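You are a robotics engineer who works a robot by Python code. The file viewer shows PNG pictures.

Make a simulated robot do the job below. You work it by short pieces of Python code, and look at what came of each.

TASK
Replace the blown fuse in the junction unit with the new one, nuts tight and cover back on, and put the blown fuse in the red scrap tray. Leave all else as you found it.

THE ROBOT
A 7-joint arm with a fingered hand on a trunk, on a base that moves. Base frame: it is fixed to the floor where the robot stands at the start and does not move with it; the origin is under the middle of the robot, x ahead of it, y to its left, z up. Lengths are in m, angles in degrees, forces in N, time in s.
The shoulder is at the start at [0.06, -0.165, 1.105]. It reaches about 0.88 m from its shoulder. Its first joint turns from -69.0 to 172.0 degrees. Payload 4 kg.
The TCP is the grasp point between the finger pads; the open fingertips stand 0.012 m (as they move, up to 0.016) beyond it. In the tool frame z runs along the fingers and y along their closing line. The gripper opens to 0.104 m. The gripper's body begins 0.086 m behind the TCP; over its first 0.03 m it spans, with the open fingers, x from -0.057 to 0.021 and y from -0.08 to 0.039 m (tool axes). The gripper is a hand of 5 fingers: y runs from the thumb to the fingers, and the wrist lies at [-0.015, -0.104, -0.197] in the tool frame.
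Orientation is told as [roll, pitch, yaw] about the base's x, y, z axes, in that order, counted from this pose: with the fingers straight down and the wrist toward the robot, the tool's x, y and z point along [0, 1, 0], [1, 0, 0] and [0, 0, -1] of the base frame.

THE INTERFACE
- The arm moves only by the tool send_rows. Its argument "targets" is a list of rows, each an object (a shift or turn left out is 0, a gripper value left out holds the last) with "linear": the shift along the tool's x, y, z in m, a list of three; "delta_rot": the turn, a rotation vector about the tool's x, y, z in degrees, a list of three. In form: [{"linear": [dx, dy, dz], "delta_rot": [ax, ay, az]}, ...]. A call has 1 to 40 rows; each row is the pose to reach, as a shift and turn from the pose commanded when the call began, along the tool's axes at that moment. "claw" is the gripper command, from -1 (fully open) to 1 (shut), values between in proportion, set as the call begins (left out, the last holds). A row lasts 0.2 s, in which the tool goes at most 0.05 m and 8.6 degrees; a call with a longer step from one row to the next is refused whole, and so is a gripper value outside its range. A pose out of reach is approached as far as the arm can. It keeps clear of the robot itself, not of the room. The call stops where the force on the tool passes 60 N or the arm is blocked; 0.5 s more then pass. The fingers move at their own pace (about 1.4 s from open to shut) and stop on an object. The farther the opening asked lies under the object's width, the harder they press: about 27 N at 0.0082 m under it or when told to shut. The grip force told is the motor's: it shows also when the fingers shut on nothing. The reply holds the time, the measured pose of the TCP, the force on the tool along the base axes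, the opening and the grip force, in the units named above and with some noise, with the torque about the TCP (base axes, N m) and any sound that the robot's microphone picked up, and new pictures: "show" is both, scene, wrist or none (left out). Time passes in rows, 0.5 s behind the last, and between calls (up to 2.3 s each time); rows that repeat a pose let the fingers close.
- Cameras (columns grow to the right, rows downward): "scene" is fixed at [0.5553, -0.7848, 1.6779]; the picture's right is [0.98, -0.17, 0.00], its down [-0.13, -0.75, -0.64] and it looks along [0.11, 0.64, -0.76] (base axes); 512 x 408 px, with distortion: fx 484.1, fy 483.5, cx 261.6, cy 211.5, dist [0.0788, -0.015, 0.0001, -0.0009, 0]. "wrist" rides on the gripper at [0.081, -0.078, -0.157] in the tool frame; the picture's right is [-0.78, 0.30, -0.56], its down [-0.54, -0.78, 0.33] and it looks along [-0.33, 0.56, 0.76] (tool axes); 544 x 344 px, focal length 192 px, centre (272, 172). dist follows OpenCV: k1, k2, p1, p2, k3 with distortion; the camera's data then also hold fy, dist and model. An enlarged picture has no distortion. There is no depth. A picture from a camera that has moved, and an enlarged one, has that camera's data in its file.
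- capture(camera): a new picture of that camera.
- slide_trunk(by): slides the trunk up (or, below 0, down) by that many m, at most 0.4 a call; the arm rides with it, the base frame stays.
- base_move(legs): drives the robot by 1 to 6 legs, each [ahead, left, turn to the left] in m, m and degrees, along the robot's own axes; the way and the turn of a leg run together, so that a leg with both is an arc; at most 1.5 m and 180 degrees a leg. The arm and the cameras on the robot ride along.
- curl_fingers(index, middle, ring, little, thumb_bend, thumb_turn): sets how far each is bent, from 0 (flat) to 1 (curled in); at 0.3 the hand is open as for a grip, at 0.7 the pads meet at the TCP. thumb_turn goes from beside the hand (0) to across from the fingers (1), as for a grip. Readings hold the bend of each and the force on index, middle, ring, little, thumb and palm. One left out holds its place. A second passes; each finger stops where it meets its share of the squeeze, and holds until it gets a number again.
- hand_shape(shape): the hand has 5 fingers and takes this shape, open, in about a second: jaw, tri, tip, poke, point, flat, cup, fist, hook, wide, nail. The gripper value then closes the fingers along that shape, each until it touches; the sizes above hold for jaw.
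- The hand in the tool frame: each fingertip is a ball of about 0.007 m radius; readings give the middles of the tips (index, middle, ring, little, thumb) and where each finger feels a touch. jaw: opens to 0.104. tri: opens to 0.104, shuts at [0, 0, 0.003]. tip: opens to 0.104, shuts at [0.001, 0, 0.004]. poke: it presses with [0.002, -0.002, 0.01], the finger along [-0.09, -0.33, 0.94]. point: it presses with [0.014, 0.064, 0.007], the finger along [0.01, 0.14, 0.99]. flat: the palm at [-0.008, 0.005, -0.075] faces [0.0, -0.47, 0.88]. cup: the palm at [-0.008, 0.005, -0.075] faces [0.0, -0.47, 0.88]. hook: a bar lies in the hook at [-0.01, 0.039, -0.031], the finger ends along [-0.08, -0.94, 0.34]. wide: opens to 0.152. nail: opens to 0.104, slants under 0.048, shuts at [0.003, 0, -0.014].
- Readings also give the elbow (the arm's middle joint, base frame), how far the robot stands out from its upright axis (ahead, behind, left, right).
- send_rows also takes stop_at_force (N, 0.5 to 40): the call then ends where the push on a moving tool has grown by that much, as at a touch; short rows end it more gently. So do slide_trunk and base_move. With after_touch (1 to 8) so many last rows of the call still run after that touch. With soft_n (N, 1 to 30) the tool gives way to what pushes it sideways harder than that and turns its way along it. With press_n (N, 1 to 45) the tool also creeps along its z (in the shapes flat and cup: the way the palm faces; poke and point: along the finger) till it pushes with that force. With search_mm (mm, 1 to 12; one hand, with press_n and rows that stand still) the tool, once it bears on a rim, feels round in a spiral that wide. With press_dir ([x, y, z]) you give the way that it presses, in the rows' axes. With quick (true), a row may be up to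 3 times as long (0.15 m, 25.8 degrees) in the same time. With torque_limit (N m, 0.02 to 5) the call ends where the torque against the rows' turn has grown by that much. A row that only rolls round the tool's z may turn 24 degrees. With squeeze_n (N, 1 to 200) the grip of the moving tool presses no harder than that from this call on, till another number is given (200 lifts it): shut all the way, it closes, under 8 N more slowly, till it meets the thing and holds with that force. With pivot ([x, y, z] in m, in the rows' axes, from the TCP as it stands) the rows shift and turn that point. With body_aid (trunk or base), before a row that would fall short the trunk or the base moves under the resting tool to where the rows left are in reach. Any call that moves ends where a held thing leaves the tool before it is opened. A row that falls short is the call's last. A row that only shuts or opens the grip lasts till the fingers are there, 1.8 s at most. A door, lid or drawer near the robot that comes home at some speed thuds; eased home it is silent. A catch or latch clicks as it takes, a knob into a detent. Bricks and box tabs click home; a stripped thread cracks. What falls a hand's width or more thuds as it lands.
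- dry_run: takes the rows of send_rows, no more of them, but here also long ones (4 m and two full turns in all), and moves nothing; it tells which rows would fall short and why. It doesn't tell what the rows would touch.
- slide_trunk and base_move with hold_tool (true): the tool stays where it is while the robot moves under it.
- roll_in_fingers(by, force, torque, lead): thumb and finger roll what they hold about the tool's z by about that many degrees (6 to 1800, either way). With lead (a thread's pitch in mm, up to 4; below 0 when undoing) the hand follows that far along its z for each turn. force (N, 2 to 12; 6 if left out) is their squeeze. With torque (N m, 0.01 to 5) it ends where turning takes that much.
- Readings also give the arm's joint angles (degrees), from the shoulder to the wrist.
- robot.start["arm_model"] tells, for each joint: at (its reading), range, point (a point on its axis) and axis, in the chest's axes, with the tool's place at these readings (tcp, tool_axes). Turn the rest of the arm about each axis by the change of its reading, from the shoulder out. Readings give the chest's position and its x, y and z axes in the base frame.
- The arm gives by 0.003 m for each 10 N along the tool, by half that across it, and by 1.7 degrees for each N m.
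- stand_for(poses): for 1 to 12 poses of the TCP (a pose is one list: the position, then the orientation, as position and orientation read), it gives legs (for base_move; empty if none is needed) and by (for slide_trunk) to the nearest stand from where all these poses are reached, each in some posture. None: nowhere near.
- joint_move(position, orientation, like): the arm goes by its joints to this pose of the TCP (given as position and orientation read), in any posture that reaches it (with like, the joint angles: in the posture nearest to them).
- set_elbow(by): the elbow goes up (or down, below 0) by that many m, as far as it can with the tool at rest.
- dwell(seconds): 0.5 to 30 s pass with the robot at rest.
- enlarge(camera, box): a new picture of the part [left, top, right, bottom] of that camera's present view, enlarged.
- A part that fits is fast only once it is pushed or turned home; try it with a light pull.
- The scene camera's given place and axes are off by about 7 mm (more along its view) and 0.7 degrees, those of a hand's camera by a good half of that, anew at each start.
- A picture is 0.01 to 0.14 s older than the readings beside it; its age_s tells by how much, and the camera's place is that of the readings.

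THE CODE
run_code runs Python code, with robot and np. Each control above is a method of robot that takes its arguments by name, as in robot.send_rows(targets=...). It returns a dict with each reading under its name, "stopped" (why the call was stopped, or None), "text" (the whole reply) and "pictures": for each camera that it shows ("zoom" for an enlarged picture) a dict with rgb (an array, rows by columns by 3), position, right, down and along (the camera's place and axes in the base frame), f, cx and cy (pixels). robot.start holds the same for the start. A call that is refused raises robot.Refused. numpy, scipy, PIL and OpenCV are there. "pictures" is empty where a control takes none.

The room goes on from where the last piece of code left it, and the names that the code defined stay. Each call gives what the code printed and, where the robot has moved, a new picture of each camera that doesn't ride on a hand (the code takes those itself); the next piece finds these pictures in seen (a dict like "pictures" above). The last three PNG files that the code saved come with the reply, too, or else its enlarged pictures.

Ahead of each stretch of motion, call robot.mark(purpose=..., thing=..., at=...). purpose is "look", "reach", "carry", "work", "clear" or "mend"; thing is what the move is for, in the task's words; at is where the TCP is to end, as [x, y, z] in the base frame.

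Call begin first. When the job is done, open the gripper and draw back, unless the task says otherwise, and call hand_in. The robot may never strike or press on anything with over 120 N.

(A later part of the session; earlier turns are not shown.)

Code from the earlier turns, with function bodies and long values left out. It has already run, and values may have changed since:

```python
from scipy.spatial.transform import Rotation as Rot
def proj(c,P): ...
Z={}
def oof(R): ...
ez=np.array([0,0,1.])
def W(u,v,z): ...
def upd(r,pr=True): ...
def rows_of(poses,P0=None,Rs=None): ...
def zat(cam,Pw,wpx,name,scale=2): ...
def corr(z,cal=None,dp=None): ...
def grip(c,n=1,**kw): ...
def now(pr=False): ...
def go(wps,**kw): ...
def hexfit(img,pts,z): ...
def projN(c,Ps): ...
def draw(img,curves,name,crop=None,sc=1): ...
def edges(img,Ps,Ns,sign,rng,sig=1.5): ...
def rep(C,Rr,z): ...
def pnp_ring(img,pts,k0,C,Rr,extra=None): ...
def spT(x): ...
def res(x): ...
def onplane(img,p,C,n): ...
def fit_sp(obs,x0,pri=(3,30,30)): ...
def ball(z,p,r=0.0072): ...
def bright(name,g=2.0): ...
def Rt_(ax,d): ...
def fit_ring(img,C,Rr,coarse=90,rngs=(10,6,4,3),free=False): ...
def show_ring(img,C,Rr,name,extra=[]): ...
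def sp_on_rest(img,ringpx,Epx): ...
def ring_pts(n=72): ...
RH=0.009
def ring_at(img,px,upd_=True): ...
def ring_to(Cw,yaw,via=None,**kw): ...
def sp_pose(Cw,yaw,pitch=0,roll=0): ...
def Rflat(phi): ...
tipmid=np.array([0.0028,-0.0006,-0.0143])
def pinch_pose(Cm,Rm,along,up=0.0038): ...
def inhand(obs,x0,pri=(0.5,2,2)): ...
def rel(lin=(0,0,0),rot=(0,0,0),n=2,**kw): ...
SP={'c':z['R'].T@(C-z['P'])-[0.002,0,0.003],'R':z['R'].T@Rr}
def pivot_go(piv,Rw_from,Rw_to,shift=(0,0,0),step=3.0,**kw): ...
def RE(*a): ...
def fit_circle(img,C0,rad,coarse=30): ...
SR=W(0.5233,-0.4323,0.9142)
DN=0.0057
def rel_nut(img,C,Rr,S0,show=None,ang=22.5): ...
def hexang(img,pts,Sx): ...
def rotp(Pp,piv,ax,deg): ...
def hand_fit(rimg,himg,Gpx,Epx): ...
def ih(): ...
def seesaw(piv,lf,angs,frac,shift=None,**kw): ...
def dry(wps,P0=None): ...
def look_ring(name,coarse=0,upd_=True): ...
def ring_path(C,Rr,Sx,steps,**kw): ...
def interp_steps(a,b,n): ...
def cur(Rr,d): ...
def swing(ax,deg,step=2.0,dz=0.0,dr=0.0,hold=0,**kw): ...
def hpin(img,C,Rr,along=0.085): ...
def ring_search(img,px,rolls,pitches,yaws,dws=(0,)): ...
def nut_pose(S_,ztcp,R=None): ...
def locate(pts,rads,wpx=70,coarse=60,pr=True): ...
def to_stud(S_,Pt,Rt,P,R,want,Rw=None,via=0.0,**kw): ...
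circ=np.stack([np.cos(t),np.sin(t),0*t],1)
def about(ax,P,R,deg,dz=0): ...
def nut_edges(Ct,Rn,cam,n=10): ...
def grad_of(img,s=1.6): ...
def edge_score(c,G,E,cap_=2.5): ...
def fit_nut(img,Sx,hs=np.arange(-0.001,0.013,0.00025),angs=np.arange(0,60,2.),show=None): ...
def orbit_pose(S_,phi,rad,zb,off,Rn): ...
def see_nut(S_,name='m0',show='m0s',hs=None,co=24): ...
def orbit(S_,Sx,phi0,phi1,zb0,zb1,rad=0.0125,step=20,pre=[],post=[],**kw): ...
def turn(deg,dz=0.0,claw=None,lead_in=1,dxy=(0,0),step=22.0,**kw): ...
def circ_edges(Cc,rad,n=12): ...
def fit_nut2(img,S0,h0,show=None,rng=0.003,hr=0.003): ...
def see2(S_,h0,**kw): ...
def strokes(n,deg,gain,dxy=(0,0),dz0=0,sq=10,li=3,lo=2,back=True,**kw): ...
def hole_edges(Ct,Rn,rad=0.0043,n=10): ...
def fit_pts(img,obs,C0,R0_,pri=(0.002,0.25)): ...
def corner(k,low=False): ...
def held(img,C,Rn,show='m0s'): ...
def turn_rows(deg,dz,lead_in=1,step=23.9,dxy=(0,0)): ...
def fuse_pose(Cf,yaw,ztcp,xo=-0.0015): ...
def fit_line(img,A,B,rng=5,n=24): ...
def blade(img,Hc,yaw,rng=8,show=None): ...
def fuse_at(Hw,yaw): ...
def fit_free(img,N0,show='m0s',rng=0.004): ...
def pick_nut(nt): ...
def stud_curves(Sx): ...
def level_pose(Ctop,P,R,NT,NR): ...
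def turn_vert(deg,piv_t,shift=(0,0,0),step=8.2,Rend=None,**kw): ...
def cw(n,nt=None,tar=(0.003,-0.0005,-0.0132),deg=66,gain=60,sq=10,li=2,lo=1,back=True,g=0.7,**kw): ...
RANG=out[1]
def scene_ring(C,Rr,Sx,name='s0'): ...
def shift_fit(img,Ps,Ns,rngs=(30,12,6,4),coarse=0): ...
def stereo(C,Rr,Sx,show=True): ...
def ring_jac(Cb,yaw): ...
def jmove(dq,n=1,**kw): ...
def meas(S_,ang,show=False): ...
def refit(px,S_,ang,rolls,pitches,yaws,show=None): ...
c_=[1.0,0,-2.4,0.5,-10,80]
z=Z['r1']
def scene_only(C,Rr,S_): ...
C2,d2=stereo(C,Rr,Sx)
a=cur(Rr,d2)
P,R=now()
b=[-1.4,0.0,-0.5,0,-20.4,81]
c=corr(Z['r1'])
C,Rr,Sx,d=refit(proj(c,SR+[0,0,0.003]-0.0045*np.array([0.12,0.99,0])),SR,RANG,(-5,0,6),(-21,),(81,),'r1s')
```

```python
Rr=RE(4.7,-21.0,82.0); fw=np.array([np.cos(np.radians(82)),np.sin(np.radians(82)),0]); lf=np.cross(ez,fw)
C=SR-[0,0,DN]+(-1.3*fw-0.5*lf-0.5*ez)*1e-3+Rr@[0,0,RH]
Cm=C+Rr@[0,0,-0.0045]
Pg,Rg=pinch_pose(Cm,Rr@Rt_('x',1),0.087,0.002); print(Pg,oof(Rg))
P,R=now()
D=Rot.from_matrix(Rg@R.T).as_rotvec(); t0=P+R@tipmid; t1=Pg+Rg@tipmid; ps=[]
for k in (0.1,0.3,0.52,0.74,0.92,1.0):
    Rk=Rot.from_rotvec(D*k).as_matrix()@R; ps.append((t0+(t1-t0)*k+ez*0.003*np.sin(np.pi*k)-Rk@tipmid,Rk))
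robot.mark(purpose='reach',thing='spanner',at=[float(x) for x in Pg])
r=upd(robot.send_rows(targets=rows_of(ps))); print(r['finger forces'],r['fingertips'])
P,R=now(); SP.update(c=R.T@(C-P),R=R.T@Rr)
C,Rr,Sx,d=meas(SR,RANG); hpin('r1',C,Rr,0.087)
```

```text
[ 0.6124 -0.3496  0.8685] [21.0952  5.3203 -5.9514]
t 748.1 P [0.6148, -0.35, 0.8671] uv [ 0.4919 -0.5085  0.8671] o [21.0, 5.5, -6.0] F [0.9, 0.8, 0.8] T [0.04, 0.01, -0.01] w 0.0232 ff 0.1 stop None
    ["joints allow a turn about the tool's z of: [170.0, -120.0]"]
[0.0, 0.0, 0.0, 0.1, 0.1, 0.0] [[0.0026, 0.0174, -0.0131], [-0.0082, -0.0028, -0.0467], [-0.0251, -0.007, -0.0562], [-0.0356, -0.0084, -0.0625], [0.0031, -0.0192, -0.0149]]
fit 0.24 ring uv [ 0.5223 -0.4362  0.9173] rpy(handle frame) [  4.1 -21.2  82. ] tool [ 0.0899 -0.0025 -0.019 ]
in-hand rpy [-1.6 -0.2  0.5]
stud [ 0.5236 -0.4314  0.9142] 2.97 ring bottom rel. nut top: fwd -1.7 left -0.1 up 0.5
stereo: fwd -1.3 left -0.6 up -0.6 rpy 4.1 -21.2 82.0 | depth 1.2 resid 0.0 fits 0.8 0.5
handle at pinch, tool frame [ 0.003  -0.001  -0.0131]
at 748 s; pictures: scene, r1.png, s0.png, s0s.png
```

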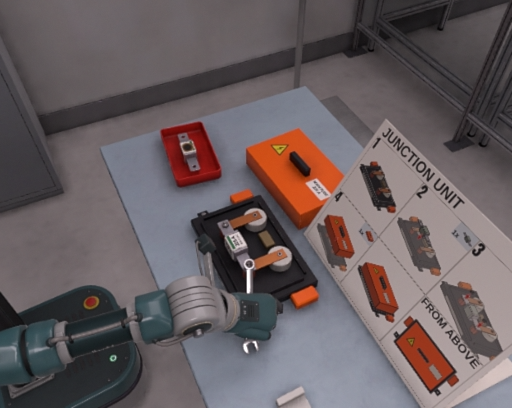

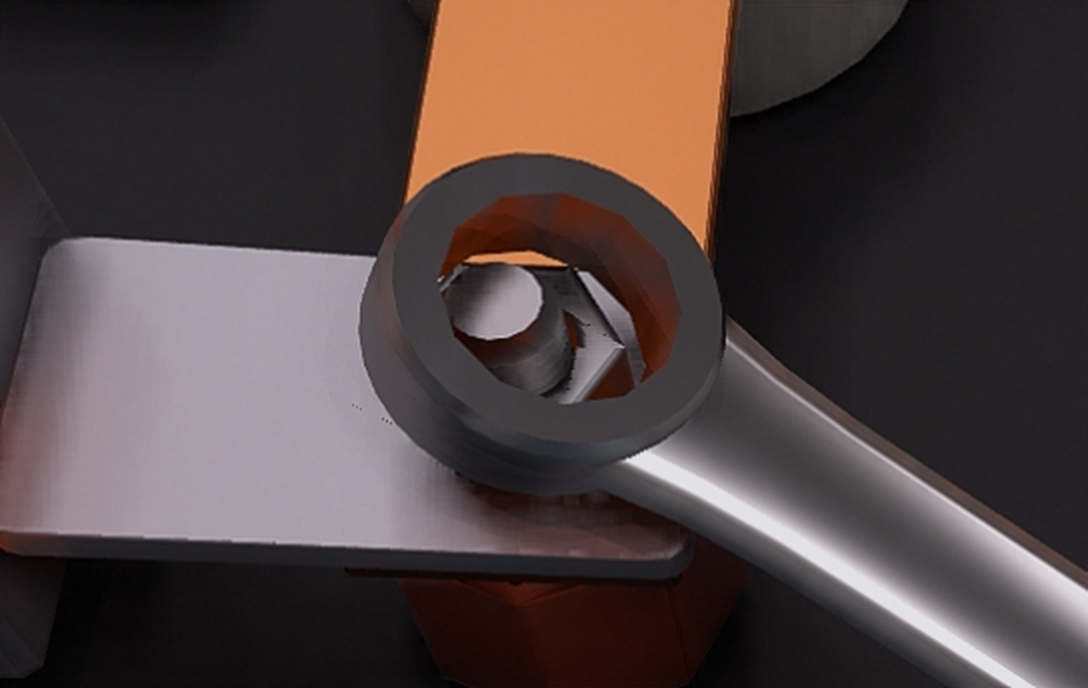

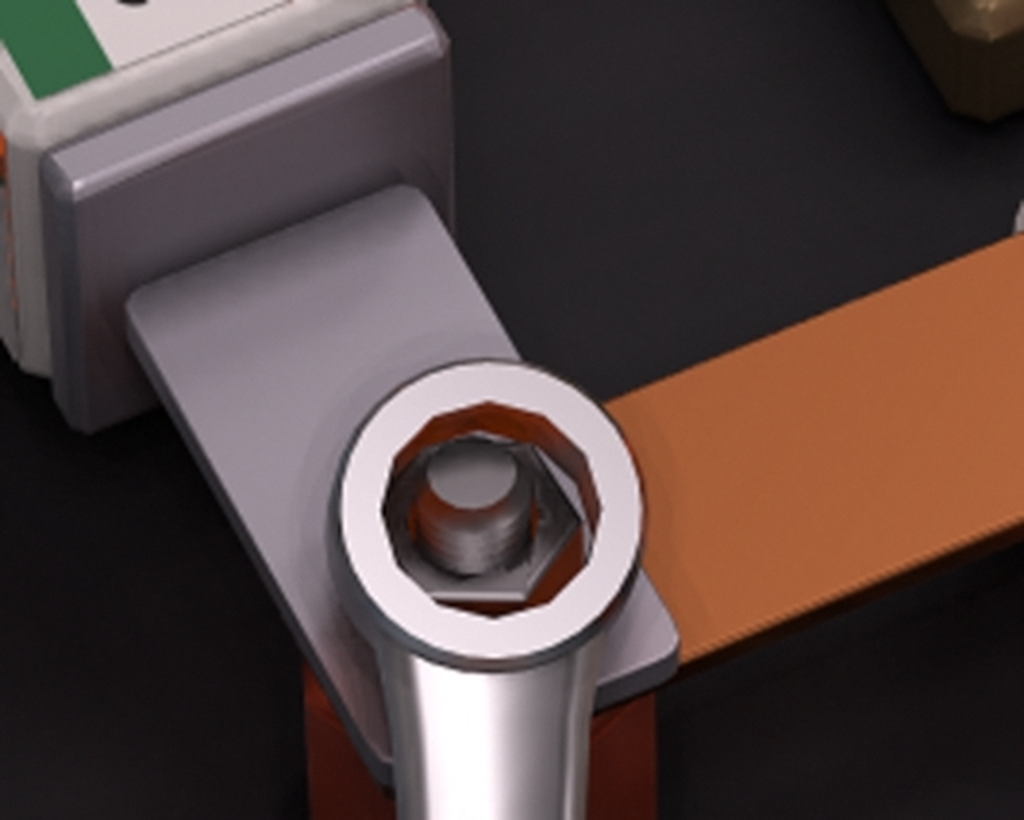

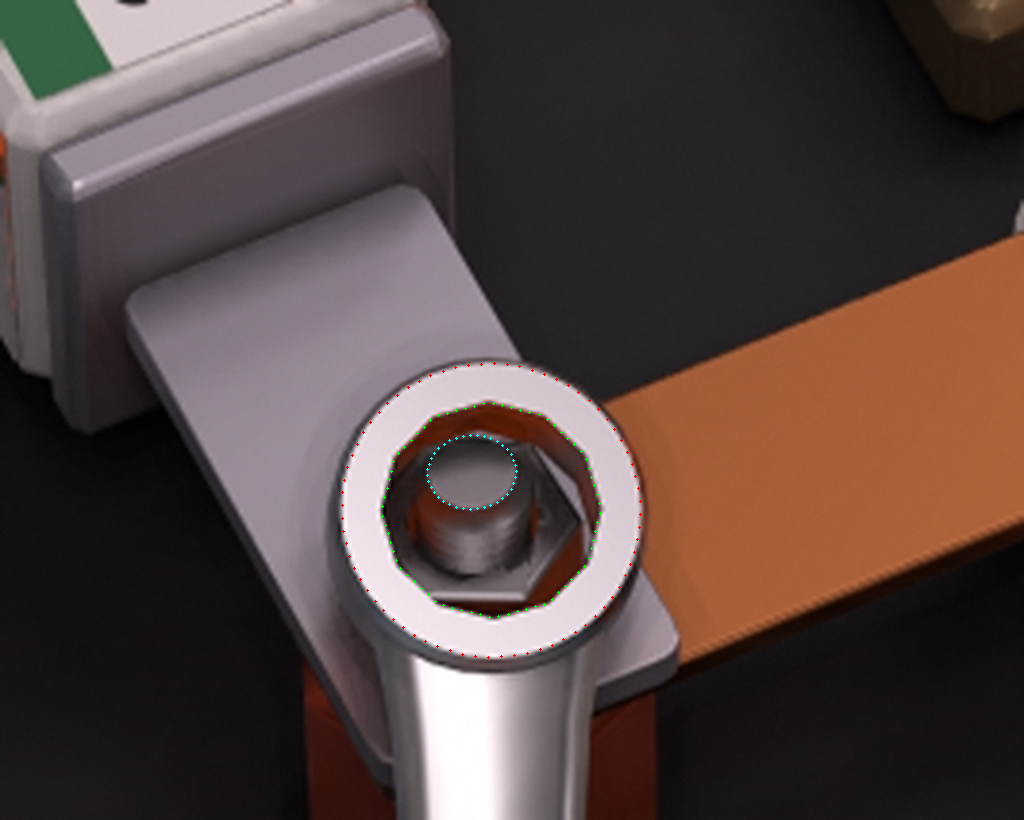

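```python
def meas2(S_,ang,along=0.087,show=None):
    P,R=now(); C0=P+R@SP['c']; R0_=R@SP['R']; zat('wrist',C0-[0,0,0.004],90,'r1'); z=Z['r1']
    rpy=Rot.from_matrix(R0_).as_euler('xyz',degrees=True); best=None
    for dr in (0,-9,9,-18,18):
        Rg_=R0_@Rt_('x',dr); C0r=C0+R0_@[0,0,-0.0045]+Rg_@[0,0,0.0045]
        for co in (0,24,48):
            try:
                C,Rr,e=fit_ring('r1',C0r,Rg_,coarse=co,rngs=(20,12,8,6,4,3,3)); C,Rr,e=fit_ring('r1',C,Rr,coarse=0,rngs=(6,5,4,3,3))
            except Exception: continue
            if best is None or e<best[2]: best=(C,Rr,e)
        if best and best[2]<0.3: break
    C,Rr,e=best; print('fit %.2f'%e,end=' ')
    if e<0.45: SP.update(c=z['R'].T@(C-z['P']),R=z['R'].T@Rr)
    ih(); Sx,d=rel_nut('r1',C,Rr,S_,show,ang)
    if np.linalg.norm(Sx-S_)>0.0025: print('stud fit off'); Sx=S_.copy()
    C2,d2=stereo(C,Rr,Sx); hpin('r1',C2,Rr,along); return C2,Rr,Sx,d2
r=grip(1,squeeze_n=5); print(r['finger forces'],r['fingertips'][0],r['fingertips'][4])
C,Rr,Sx,d=meas2(SR,RANG)
```

```text
t 749.4 P [0.615, -0.3499, 0.8675] uv [ 0.4921 -0.5084  0.8675] o [21.0, 5.4, -6.2] F [-0.2, -0.9, -0.6] T [0.0, -0.02, -0.01] w 0.0088 ff 5.4 stop None
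    ['mean force: [-0.29, -0.26, 0.03]', 'touch: [[0.0035, 0.0057, -0.0132], -, -, -, [0.0025, -0.0073, -0.0128]]', "joints allow a turn about the tool's z of: [170.0, -120.0]"]
[4.8, 0.0, 0.1, 0.0, 5.3, 0.0] [0.0048, 0.0102, -0.0139] [0.003, -0.0139, -0.0149]
fit 0.22 in-hand rpy [-4.7 -0.2  1.3]
stud [ 0.5235 -0.4313  0.9142] 2.98 ring bottom rel. nut top: fwd -1.6 left 0.2 up 0.7
stereo: fwd -1.2 left -0.3 up -0.4 rpy 0.6 -21.3 82.9 | depth 1.3 resid 0.0 fits 0.8 0.5
handle at pinch, tool frame [ 0.0029 -0.0005 -0.0128]
at 749 s; pictures: scene, r1.png, s0.png, s0s.png
```

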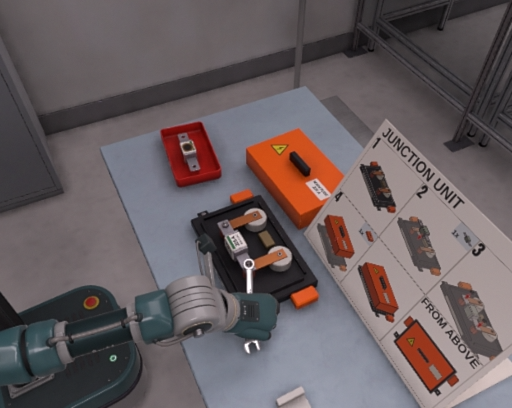

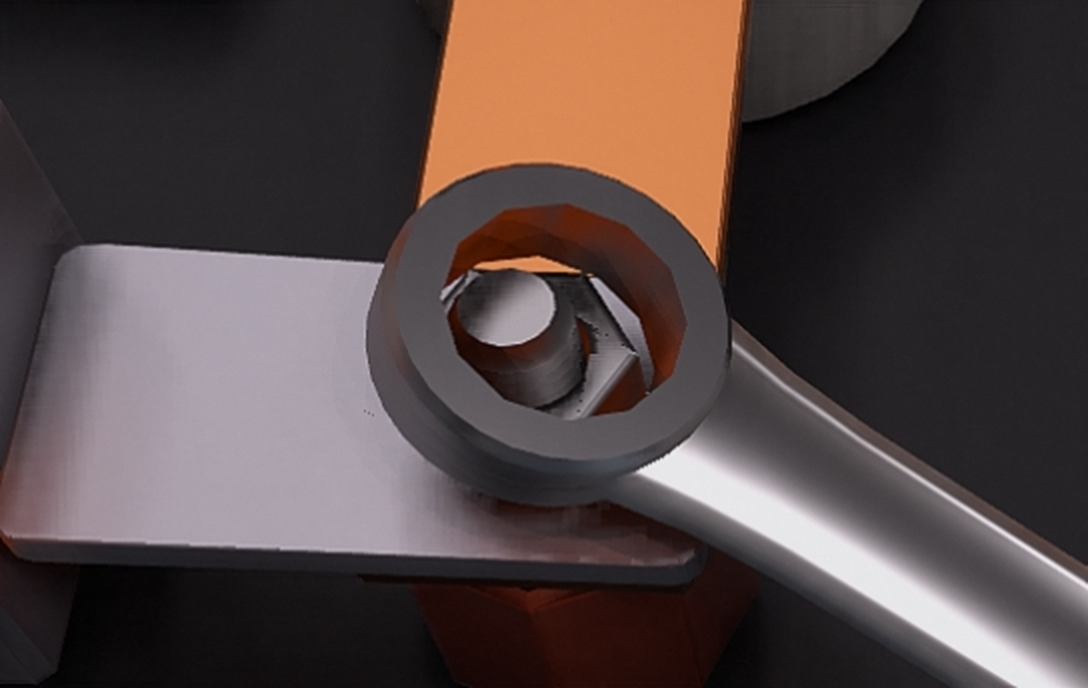

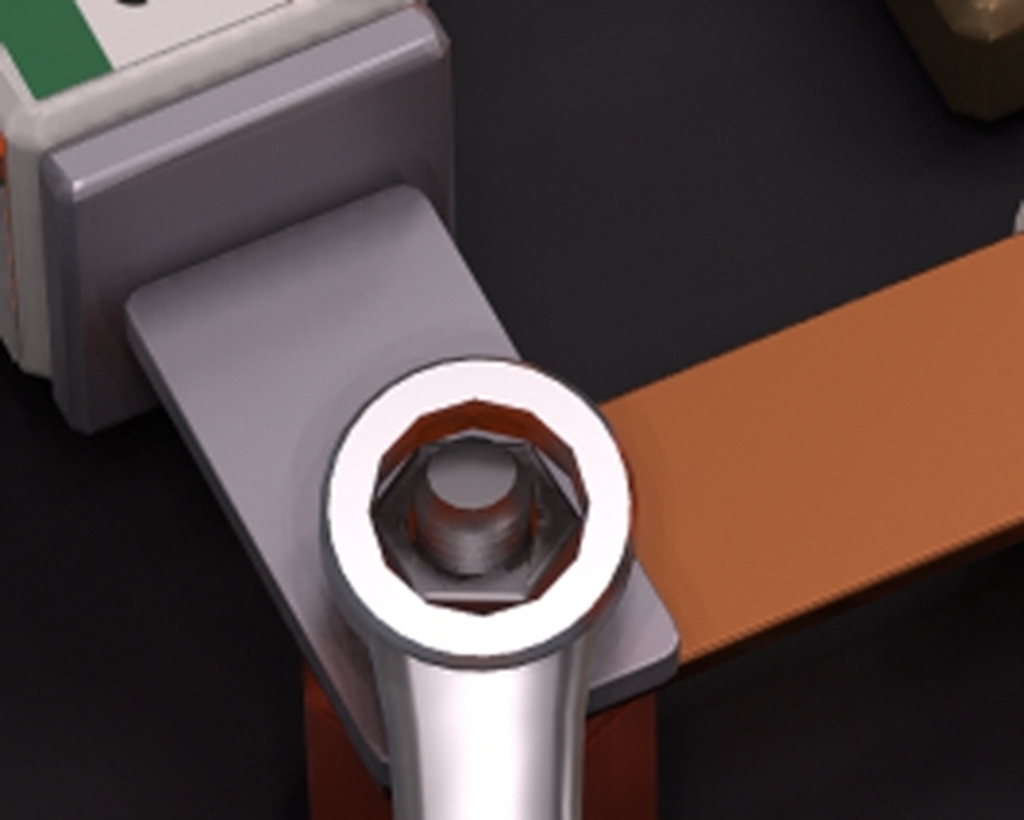

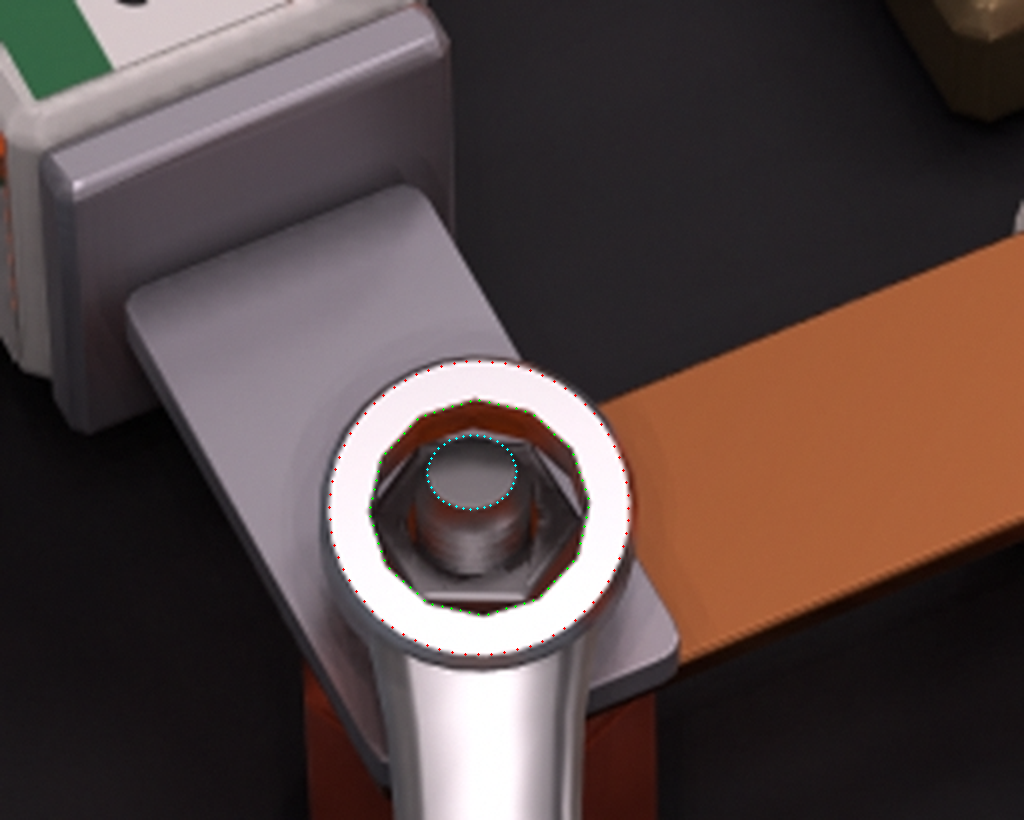

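```python
a=cur(Rr,d); print(np.round(a,1))
P,R=now(); robot.mark(purpose='carry',thing='spanner',at=[float(x) for x in P+ez*0.027])
b=[-0.3,-0.1,-1.6,0.3,-18,81.5]; c_=[0.0,0,-3.4,0,-9,80.3]
r=ring_path(C,Rr,Sx,interp_steps(a,b,2)+interp_steps(b,c_,4),stop_at_force=5)
C,Rr,Sx,d=meas2(SR,RANG)
```

```text
[ -1.2  -0.3  -0.4   0.6 -21.3  82.9]
t 751.1 P [0.6088, -0.3537, 0.8829] uv [ 0.4851 -0.5104  0.8829] o [8.7, 4.8, -9.9] F [0.0, -0.9, -0.3] T [0.02, 0.0, -0.01] w 0.0068 ff 5.0 stop None
    ['touch: [[0.0045, 0.0044, -0.0121], -, -, -, [0.0012, -0.0094, -0.0091]]', "joints allow a turn about the tool's z of: [150.0, -180.0]"]
    [4.7, 0.0, 0.0, 0.1, 8.8, 0.0] [0.0042, 0.0084, -0.0138] [0.003, -0.0139, -0.0149]
fit 0.14 in-hand rpy [-17.8  -2.5   1.2]
stud [ 0.5232 -0.4318  0.9142] 3.05 ring bottom rel. nut top: fwd -1.5 left 1.9 up 1.5
stereo: fwd -1.1 left 0.9 up -0.5 rpy -13.1 -11.3 80.2 | depth 2.3 resid 0.0 fits 1.2 0.4
handle at pinch, tool frame [ 0.0026 -0.0017 -0.0118]
at 751 s; pictures: scene, r1.png, s0.png, s0s.png
```

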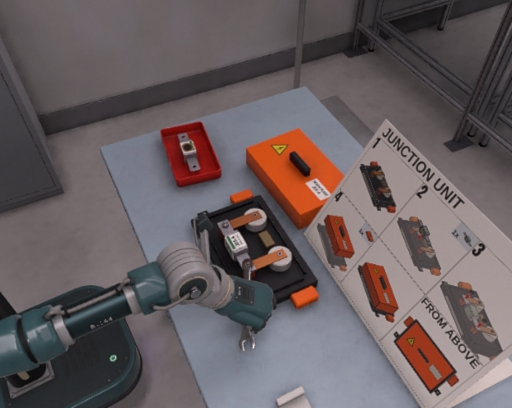

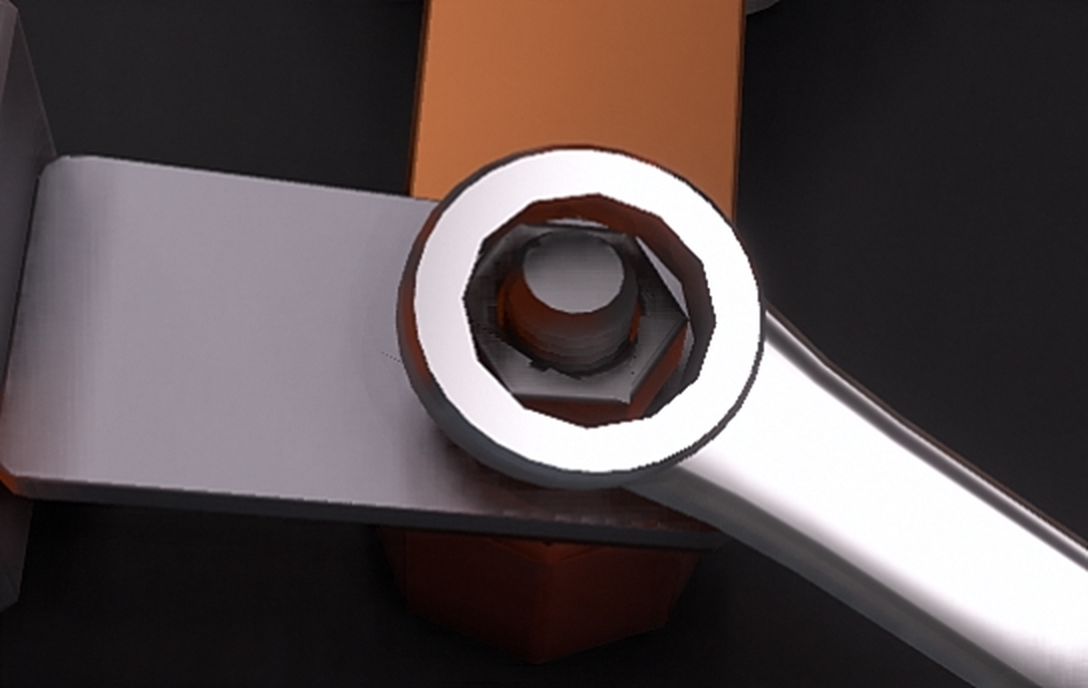

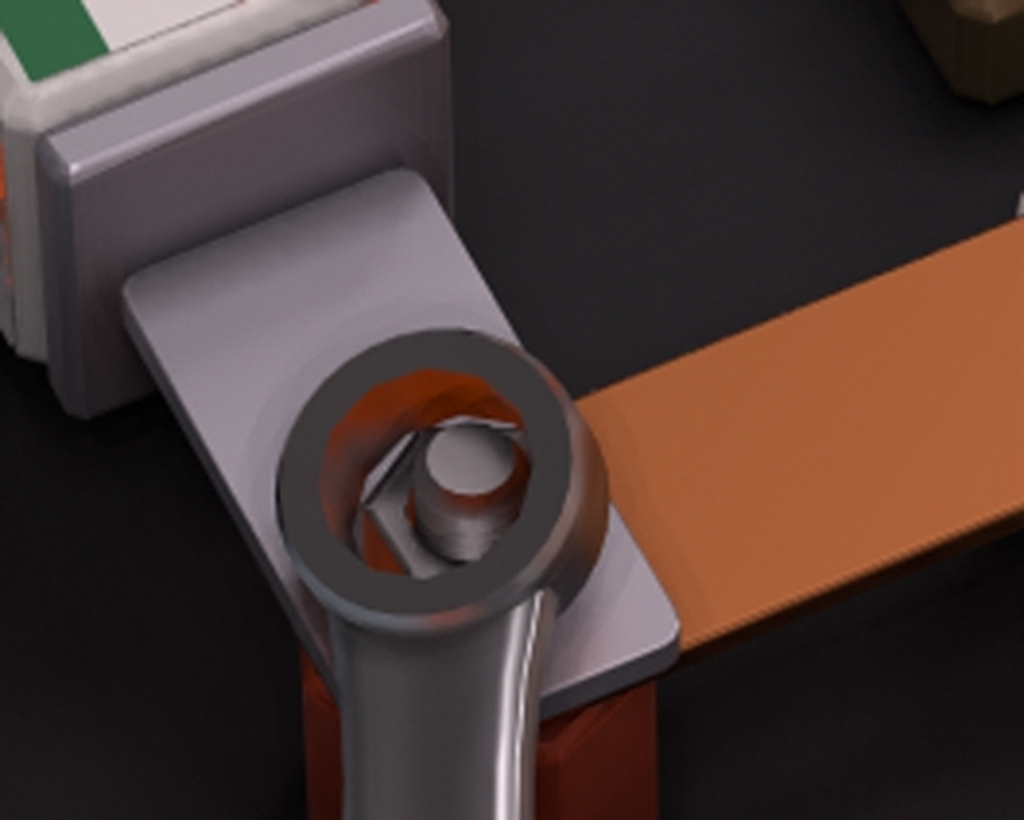

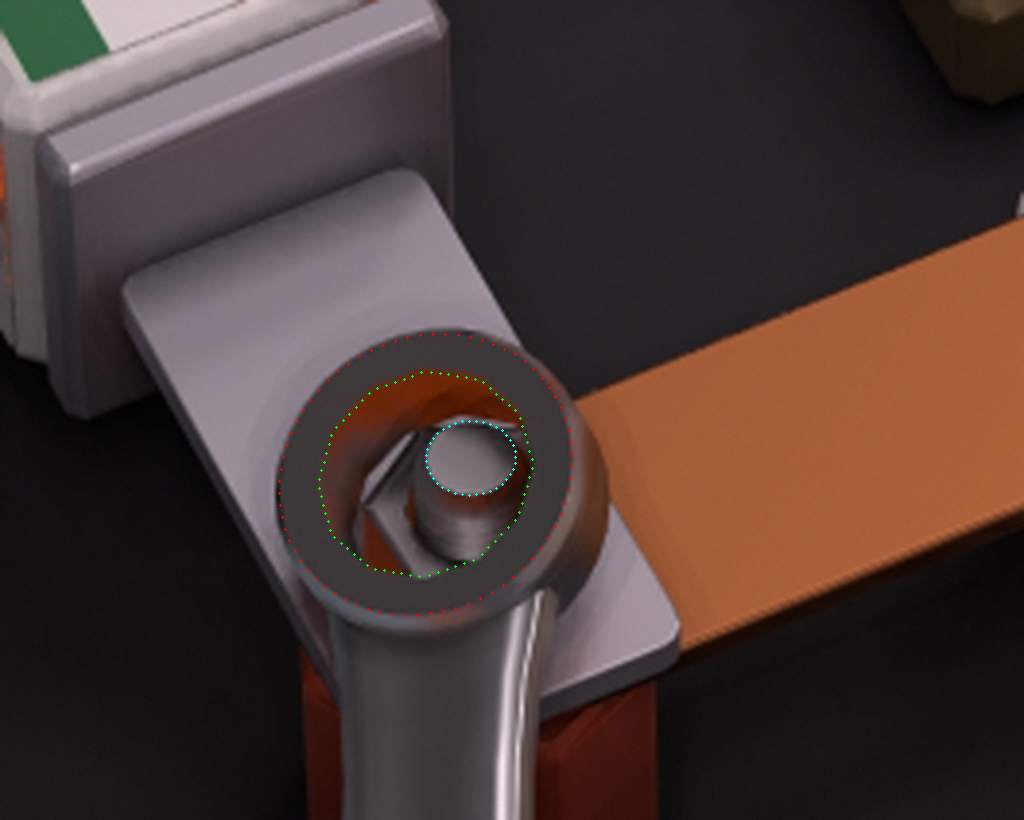

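```python
a=cur(Rr,d); print(np.round(a,1))
b=[0.0,-0.1,-1.8,-8,-10.5,80]; c_=[0.3,-0.2,-3.4,1,-7,80]
r=ring_path(C,Rr,Sx,interp_steps(a,b,2)+interp_steps(b,c_,4),stop_at_force=5)
C,Rr,Sx,d=meas2(SR,RANG)
```

```text
[ -1.1   0.9  -0.5 -13.1 -11.3  80.2]
t 752.6 P [0.6089, -0.3548, 0.8842] uv [ 0.4848 -0.5114  0.8842] o [4.5, 18.8, -8.8] F [0.7, -0.5, -0.7] T [0.03, -0.01, -0.02] w 0.0054 ff 4.6 stop None
    ['touch: [[0.003, 0.0038, -0.011], -, -, -, [0.0008, -0.0084, -0.0088]]', "joints allow a turn about the tool's z of: [160.0, -110.0]"]
    [4.8, 0.0, 0.0, 0.1, 5.0, 0.0] [0.0037, 0.0089, -0.0133] [0.003, -0.0139, -0.0149]
fit 0.14 in-hand rpy [-19.6  -6.3   6. ]
stud [ 0.5242 -0.4319  0.9142] 2.97 ring bottom rel. nut top: fwd -0.6 left 3.0 up 1.8
numpy/_core/fromnumeric.py:3860: RuntimeWarning: Mean of empty slice.
  return _methods._mean(a, axis=axis, dtype=dtype,
numpy/_core/_methods.py:144: RuntimeWarning: invalid value encountered in scalar divide
  ret = ret.dtype.type(ret / rcount)
stereo: fwd -1.3 left 3.8 up 10.4 rpy -0.8 -12.1 83.2 | depth -8.7 resid 1.1 fits 2.5 nan
handle at pinch, tool frame [ 0.0022 -0.0055 -0.0194]
at 753 s; pictures: scene, r1.png, s0.png, s0s.png
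```

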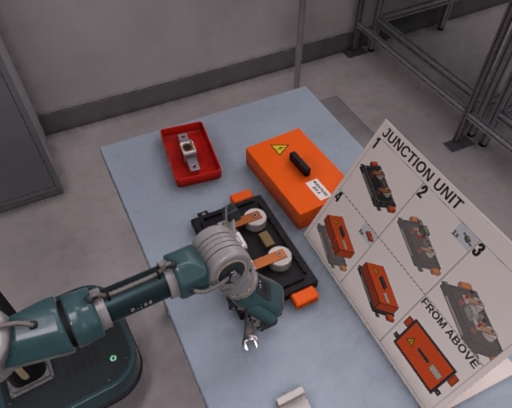

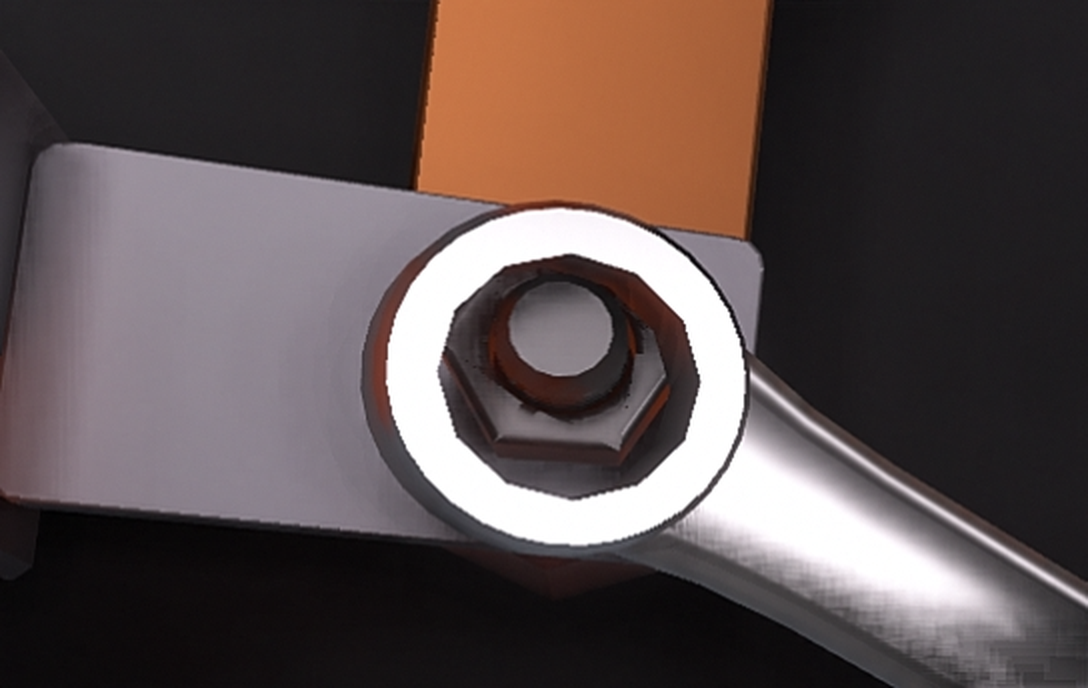

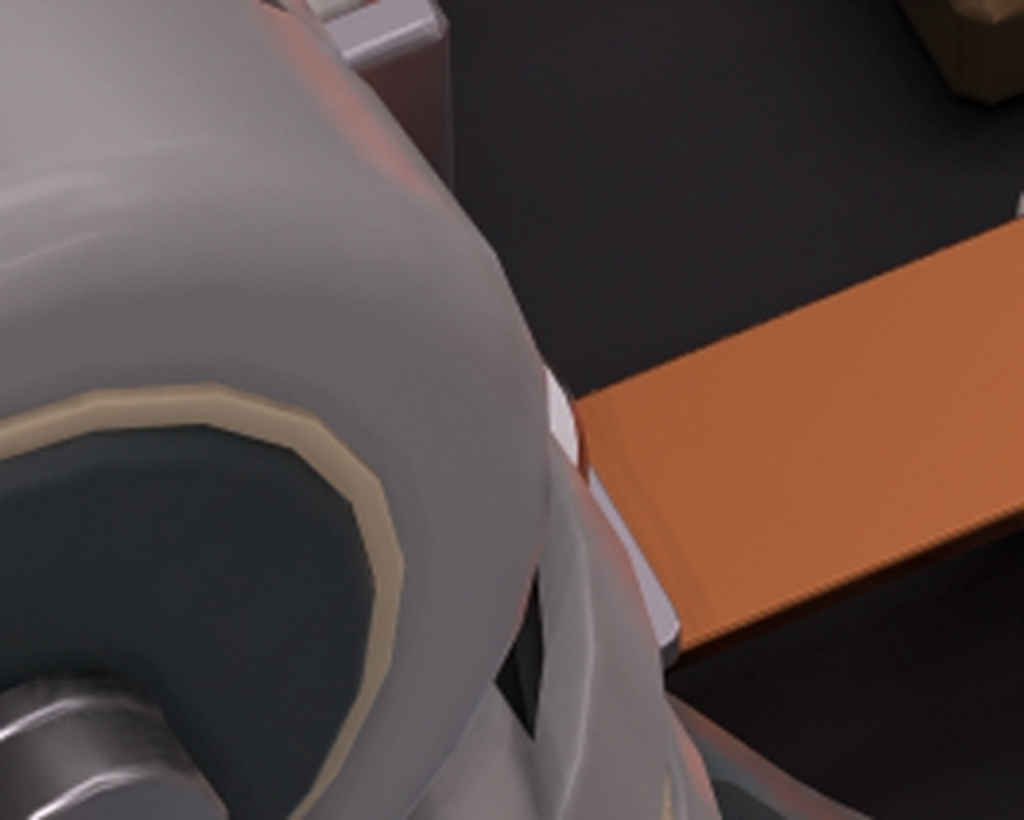

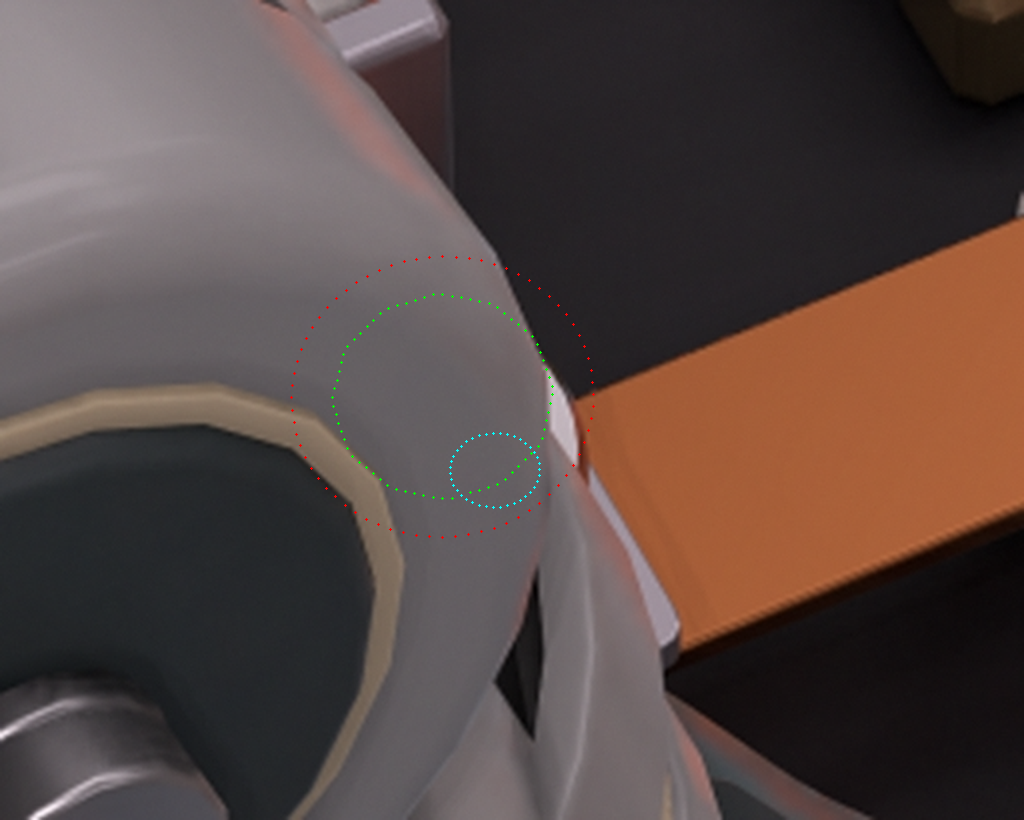

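```python
def meas1(S_,ang,show='r1s',along=0.087):
    global stereo
    keep=stereo
    stereo=lambda C,Rr,Sx:(C,C+Rr@[0,0,-RH]-Sx+[0,0,DN])
    try: C,Rr,Sx,d=meas2(S_,ang,along,show)
    finally: stereo=keep
    print('state',np.round(cur(Rr,d),1)); return C,Rr,Sx,d
C,Rr,Sx,d=meas1(SR,RANG)
a=cur(Rr,d)
b=[-1.0,-0.2,a[2]-1.0,0,-13,81]; c_=[-1.0,-0.3,a[2]-2.6,0,-13,80.5]
r=ring_path(C,Rr,Sx,interp_steps(a,b,2)+interp_steps(b,c_,2),stop_at_force=4)
C,Rr,Sx,d=meas1(SR,RANG)
```

```text
fit 0.14 in-hand rpy [-19.2  -6.3   5.8]
stud [ 0.5242 -0.4319  0.9142] 2.96 ring bottom rel. nut top: fwd -0.7 left 3.0 up 1.9
handle at pinch, tool frame [ 0.0023 -0.0024 -0.0115]
state [ -0.7   3.    1.9  -0.5 -12.1  83. ]
t 753.8 P [0.6081, -0.3524, 0.8815] uv [ 0.4848 -0.5089  0.8815] o [5.2, 19.4, -10.7] F [0.3, 0.1, 0.0] T [0.01, -0.01, -0.01] w 0.0054 ff 4.8 stop None
    ['touch: [[0.003, 0.0049, -0.0112], -, -, -, [0.0014, -0.0087, -0.0083]]', "joints allow a turn about the tool's z of: [160.0, -110.0]"]
    [4.6, 0.0, 0.0, 0.0, 5.1, 0.0] [0.0037, 0.0089, -0.0133] [0.0025, -0.0142, -0.0154]
fit 0.15 in-hand rpy [-20.5  -7.5   7.9]
stud [ 0.5241 -0.4317  0.9142] 2.97 ring bottom rel. nut top: fwd -1.1 left 2.9 up 2.3
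handle at pinch, tool frame [ 0.0022 -0.002  -0.0114]
state [ -1.1   2.9   2.3  -1.2 -14.5  82.5]
at 754 s; pictures: scene, r1.png, r1s.png
```

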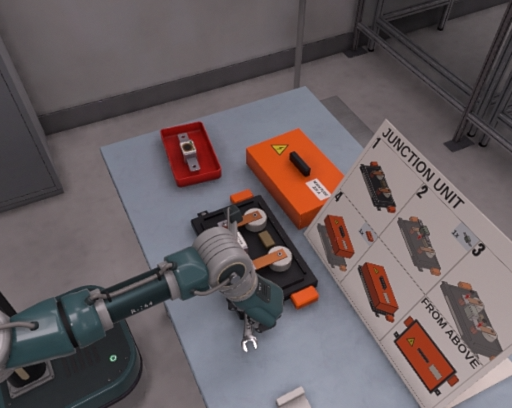

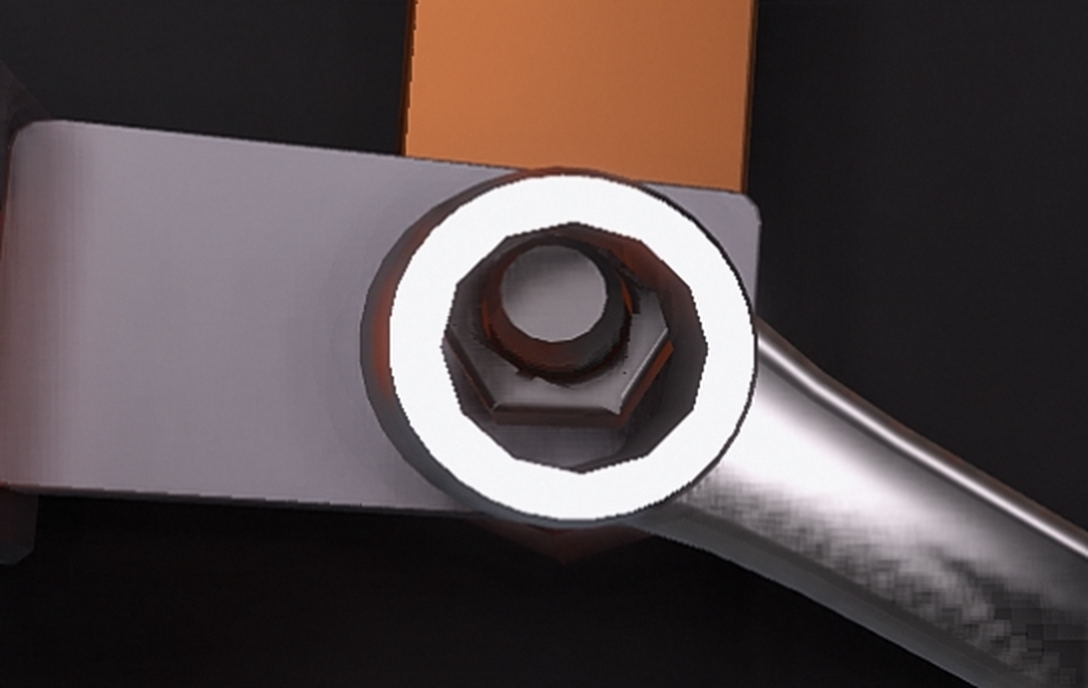

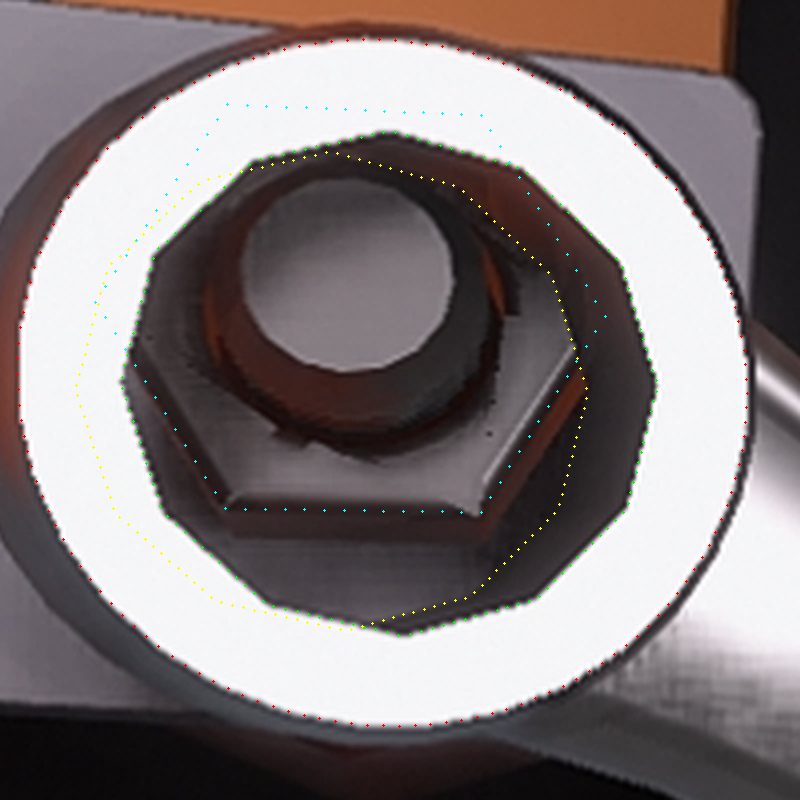

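```python
a=cur(Rr,d)
b=[-0.9,1.8,a[2]+2.0,0,-13.5,82]; c_=[-0.8,-0.8,a[2]+1.6,0,-13,81]
r=ring_path(C,Rr,Sx,interp_steps(a,b,2)+interp_steps(b,c_,2),stop_at_force=4)
C,Rr,Sx,d=meas1(SR,RANG)
```

```text
t 755.1 P [0.6096, -0.3547, 0.8859] uv [ 0.4855 -0.5115  0.8859] o [3.6, 20.4, -12.2] F [0.0, 0.5, -0.2] T [0.0, -0.01, 0.02] w 0.0054 ff 4.9 stop None
    ['touch: [[0.0033, 0.0043, -0.0112], -, -, -, [0.0021, -0.0092, -0.0081]]', "joints allow a turn about the tool's z of: [150.0, -110.0]"]
    [4.8, 0.0, 0.1, 0.1, 4.9, 0.0] [0.0037, 0.0089, -0.0133] [0.0025, -0.0142, -0.0154]
fit 0.14 in-hand rpy [-20.7  -5.6   7.7]
stud [ 0.5241 -0.4312  0.9142] 3.0 ring bottom rel. nut top: fwd -1.0 left -0.1 up 2.5
handle at pinch, tool frame [ 0.0022 -0.0018 -0.0114]
state [ -1.   -0.1   2.5  -0.6 -11.2  81.7]
at 755 s; pictures: scene, r1.png, r1s.png
```

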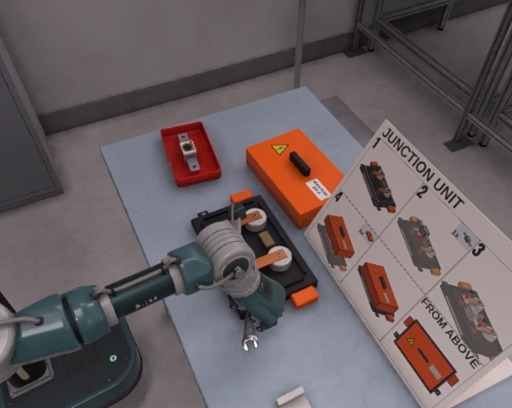

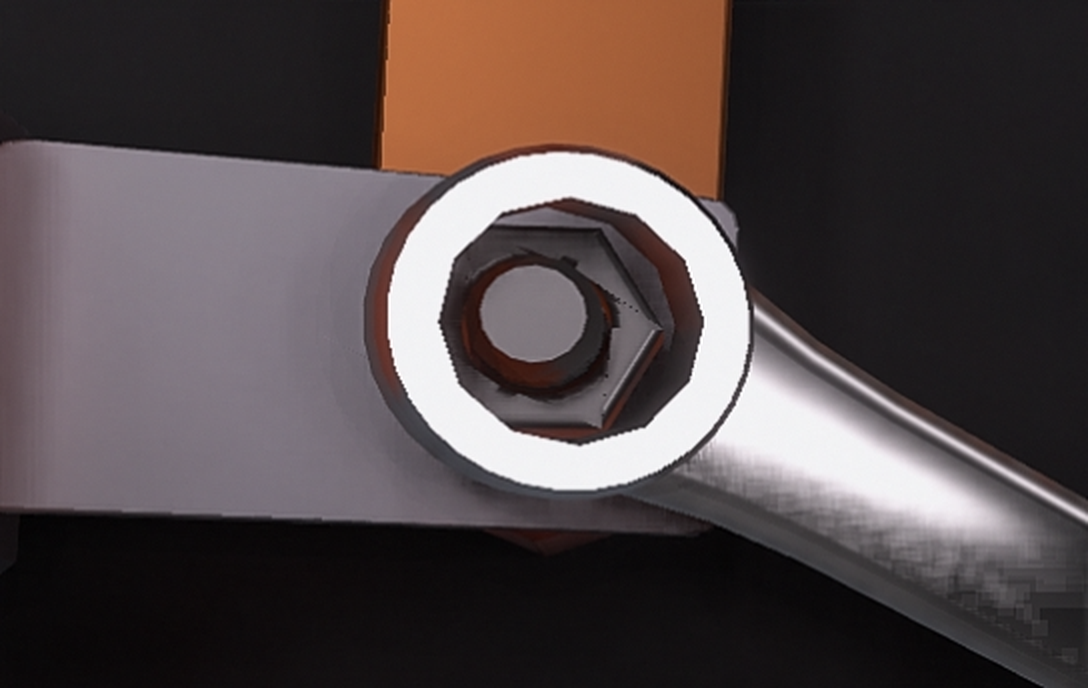

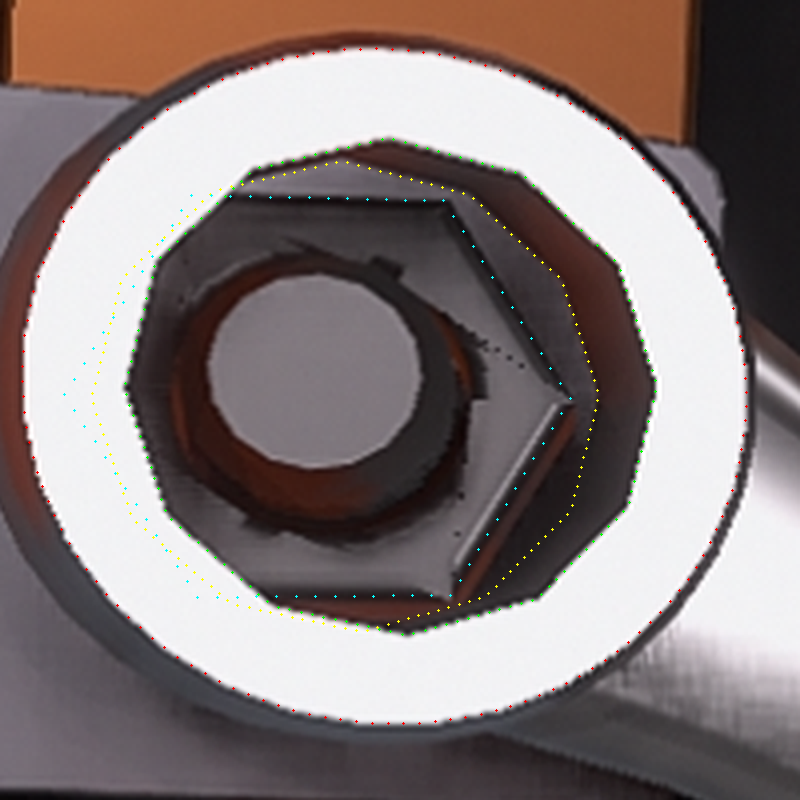

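```python
a=cur(Rr,d)
b=[-0.7,-0.3,0.4,0,-11,81.3]; c_=[0.2,-0.3,-1.4,0,-9,81]
r=ring_path(C,Rr,Sx,interp_steps(a,b,2)+interp_steps(b,c_,3),stop_at_force=4)
C,Rr,Sx,d=meas1(SR,RANG)
```

```text
t 756.6 P [0.6097, -0.354, 0.8847] uv [ 0.4858 -0.5109  0.8847] o [1.3, 21.1, -14.0] F [-0.1, 0.0, -0.2] T [-0.01, 0.01, 0.03] w 0.0054 ff 5.4 stop None
    ['touch: [[0.0034, 0.0047, -0.0106], -, -, -, [0.0016, -0.0079, -0.0081]]', "joints allow a turn about the tool's z of: [150.0, -120.0]"]
    [5.4, 0.0, 0.1, 0.1, 6.3, 0.1] [0.0037, 0.0089, -0.0133] [0.0027, -0.0138, -0.0149]
fit 0.14 in-hand rpy [-21.   -9.4   8.6]
stud [ 0.5237 -0.4317  0.9142] 2.97 ring bottom rel. nut top: fwd 0.3 left -2.9 up 2.1
handle at pinch, tool frame [ 0.0027 -0.0016 -0.011 ]
state [  0.3  -2.9   2.1   0.1 -12.8  80. ]
at 757 s; pictures: scene, r1.png, r1s.png
```

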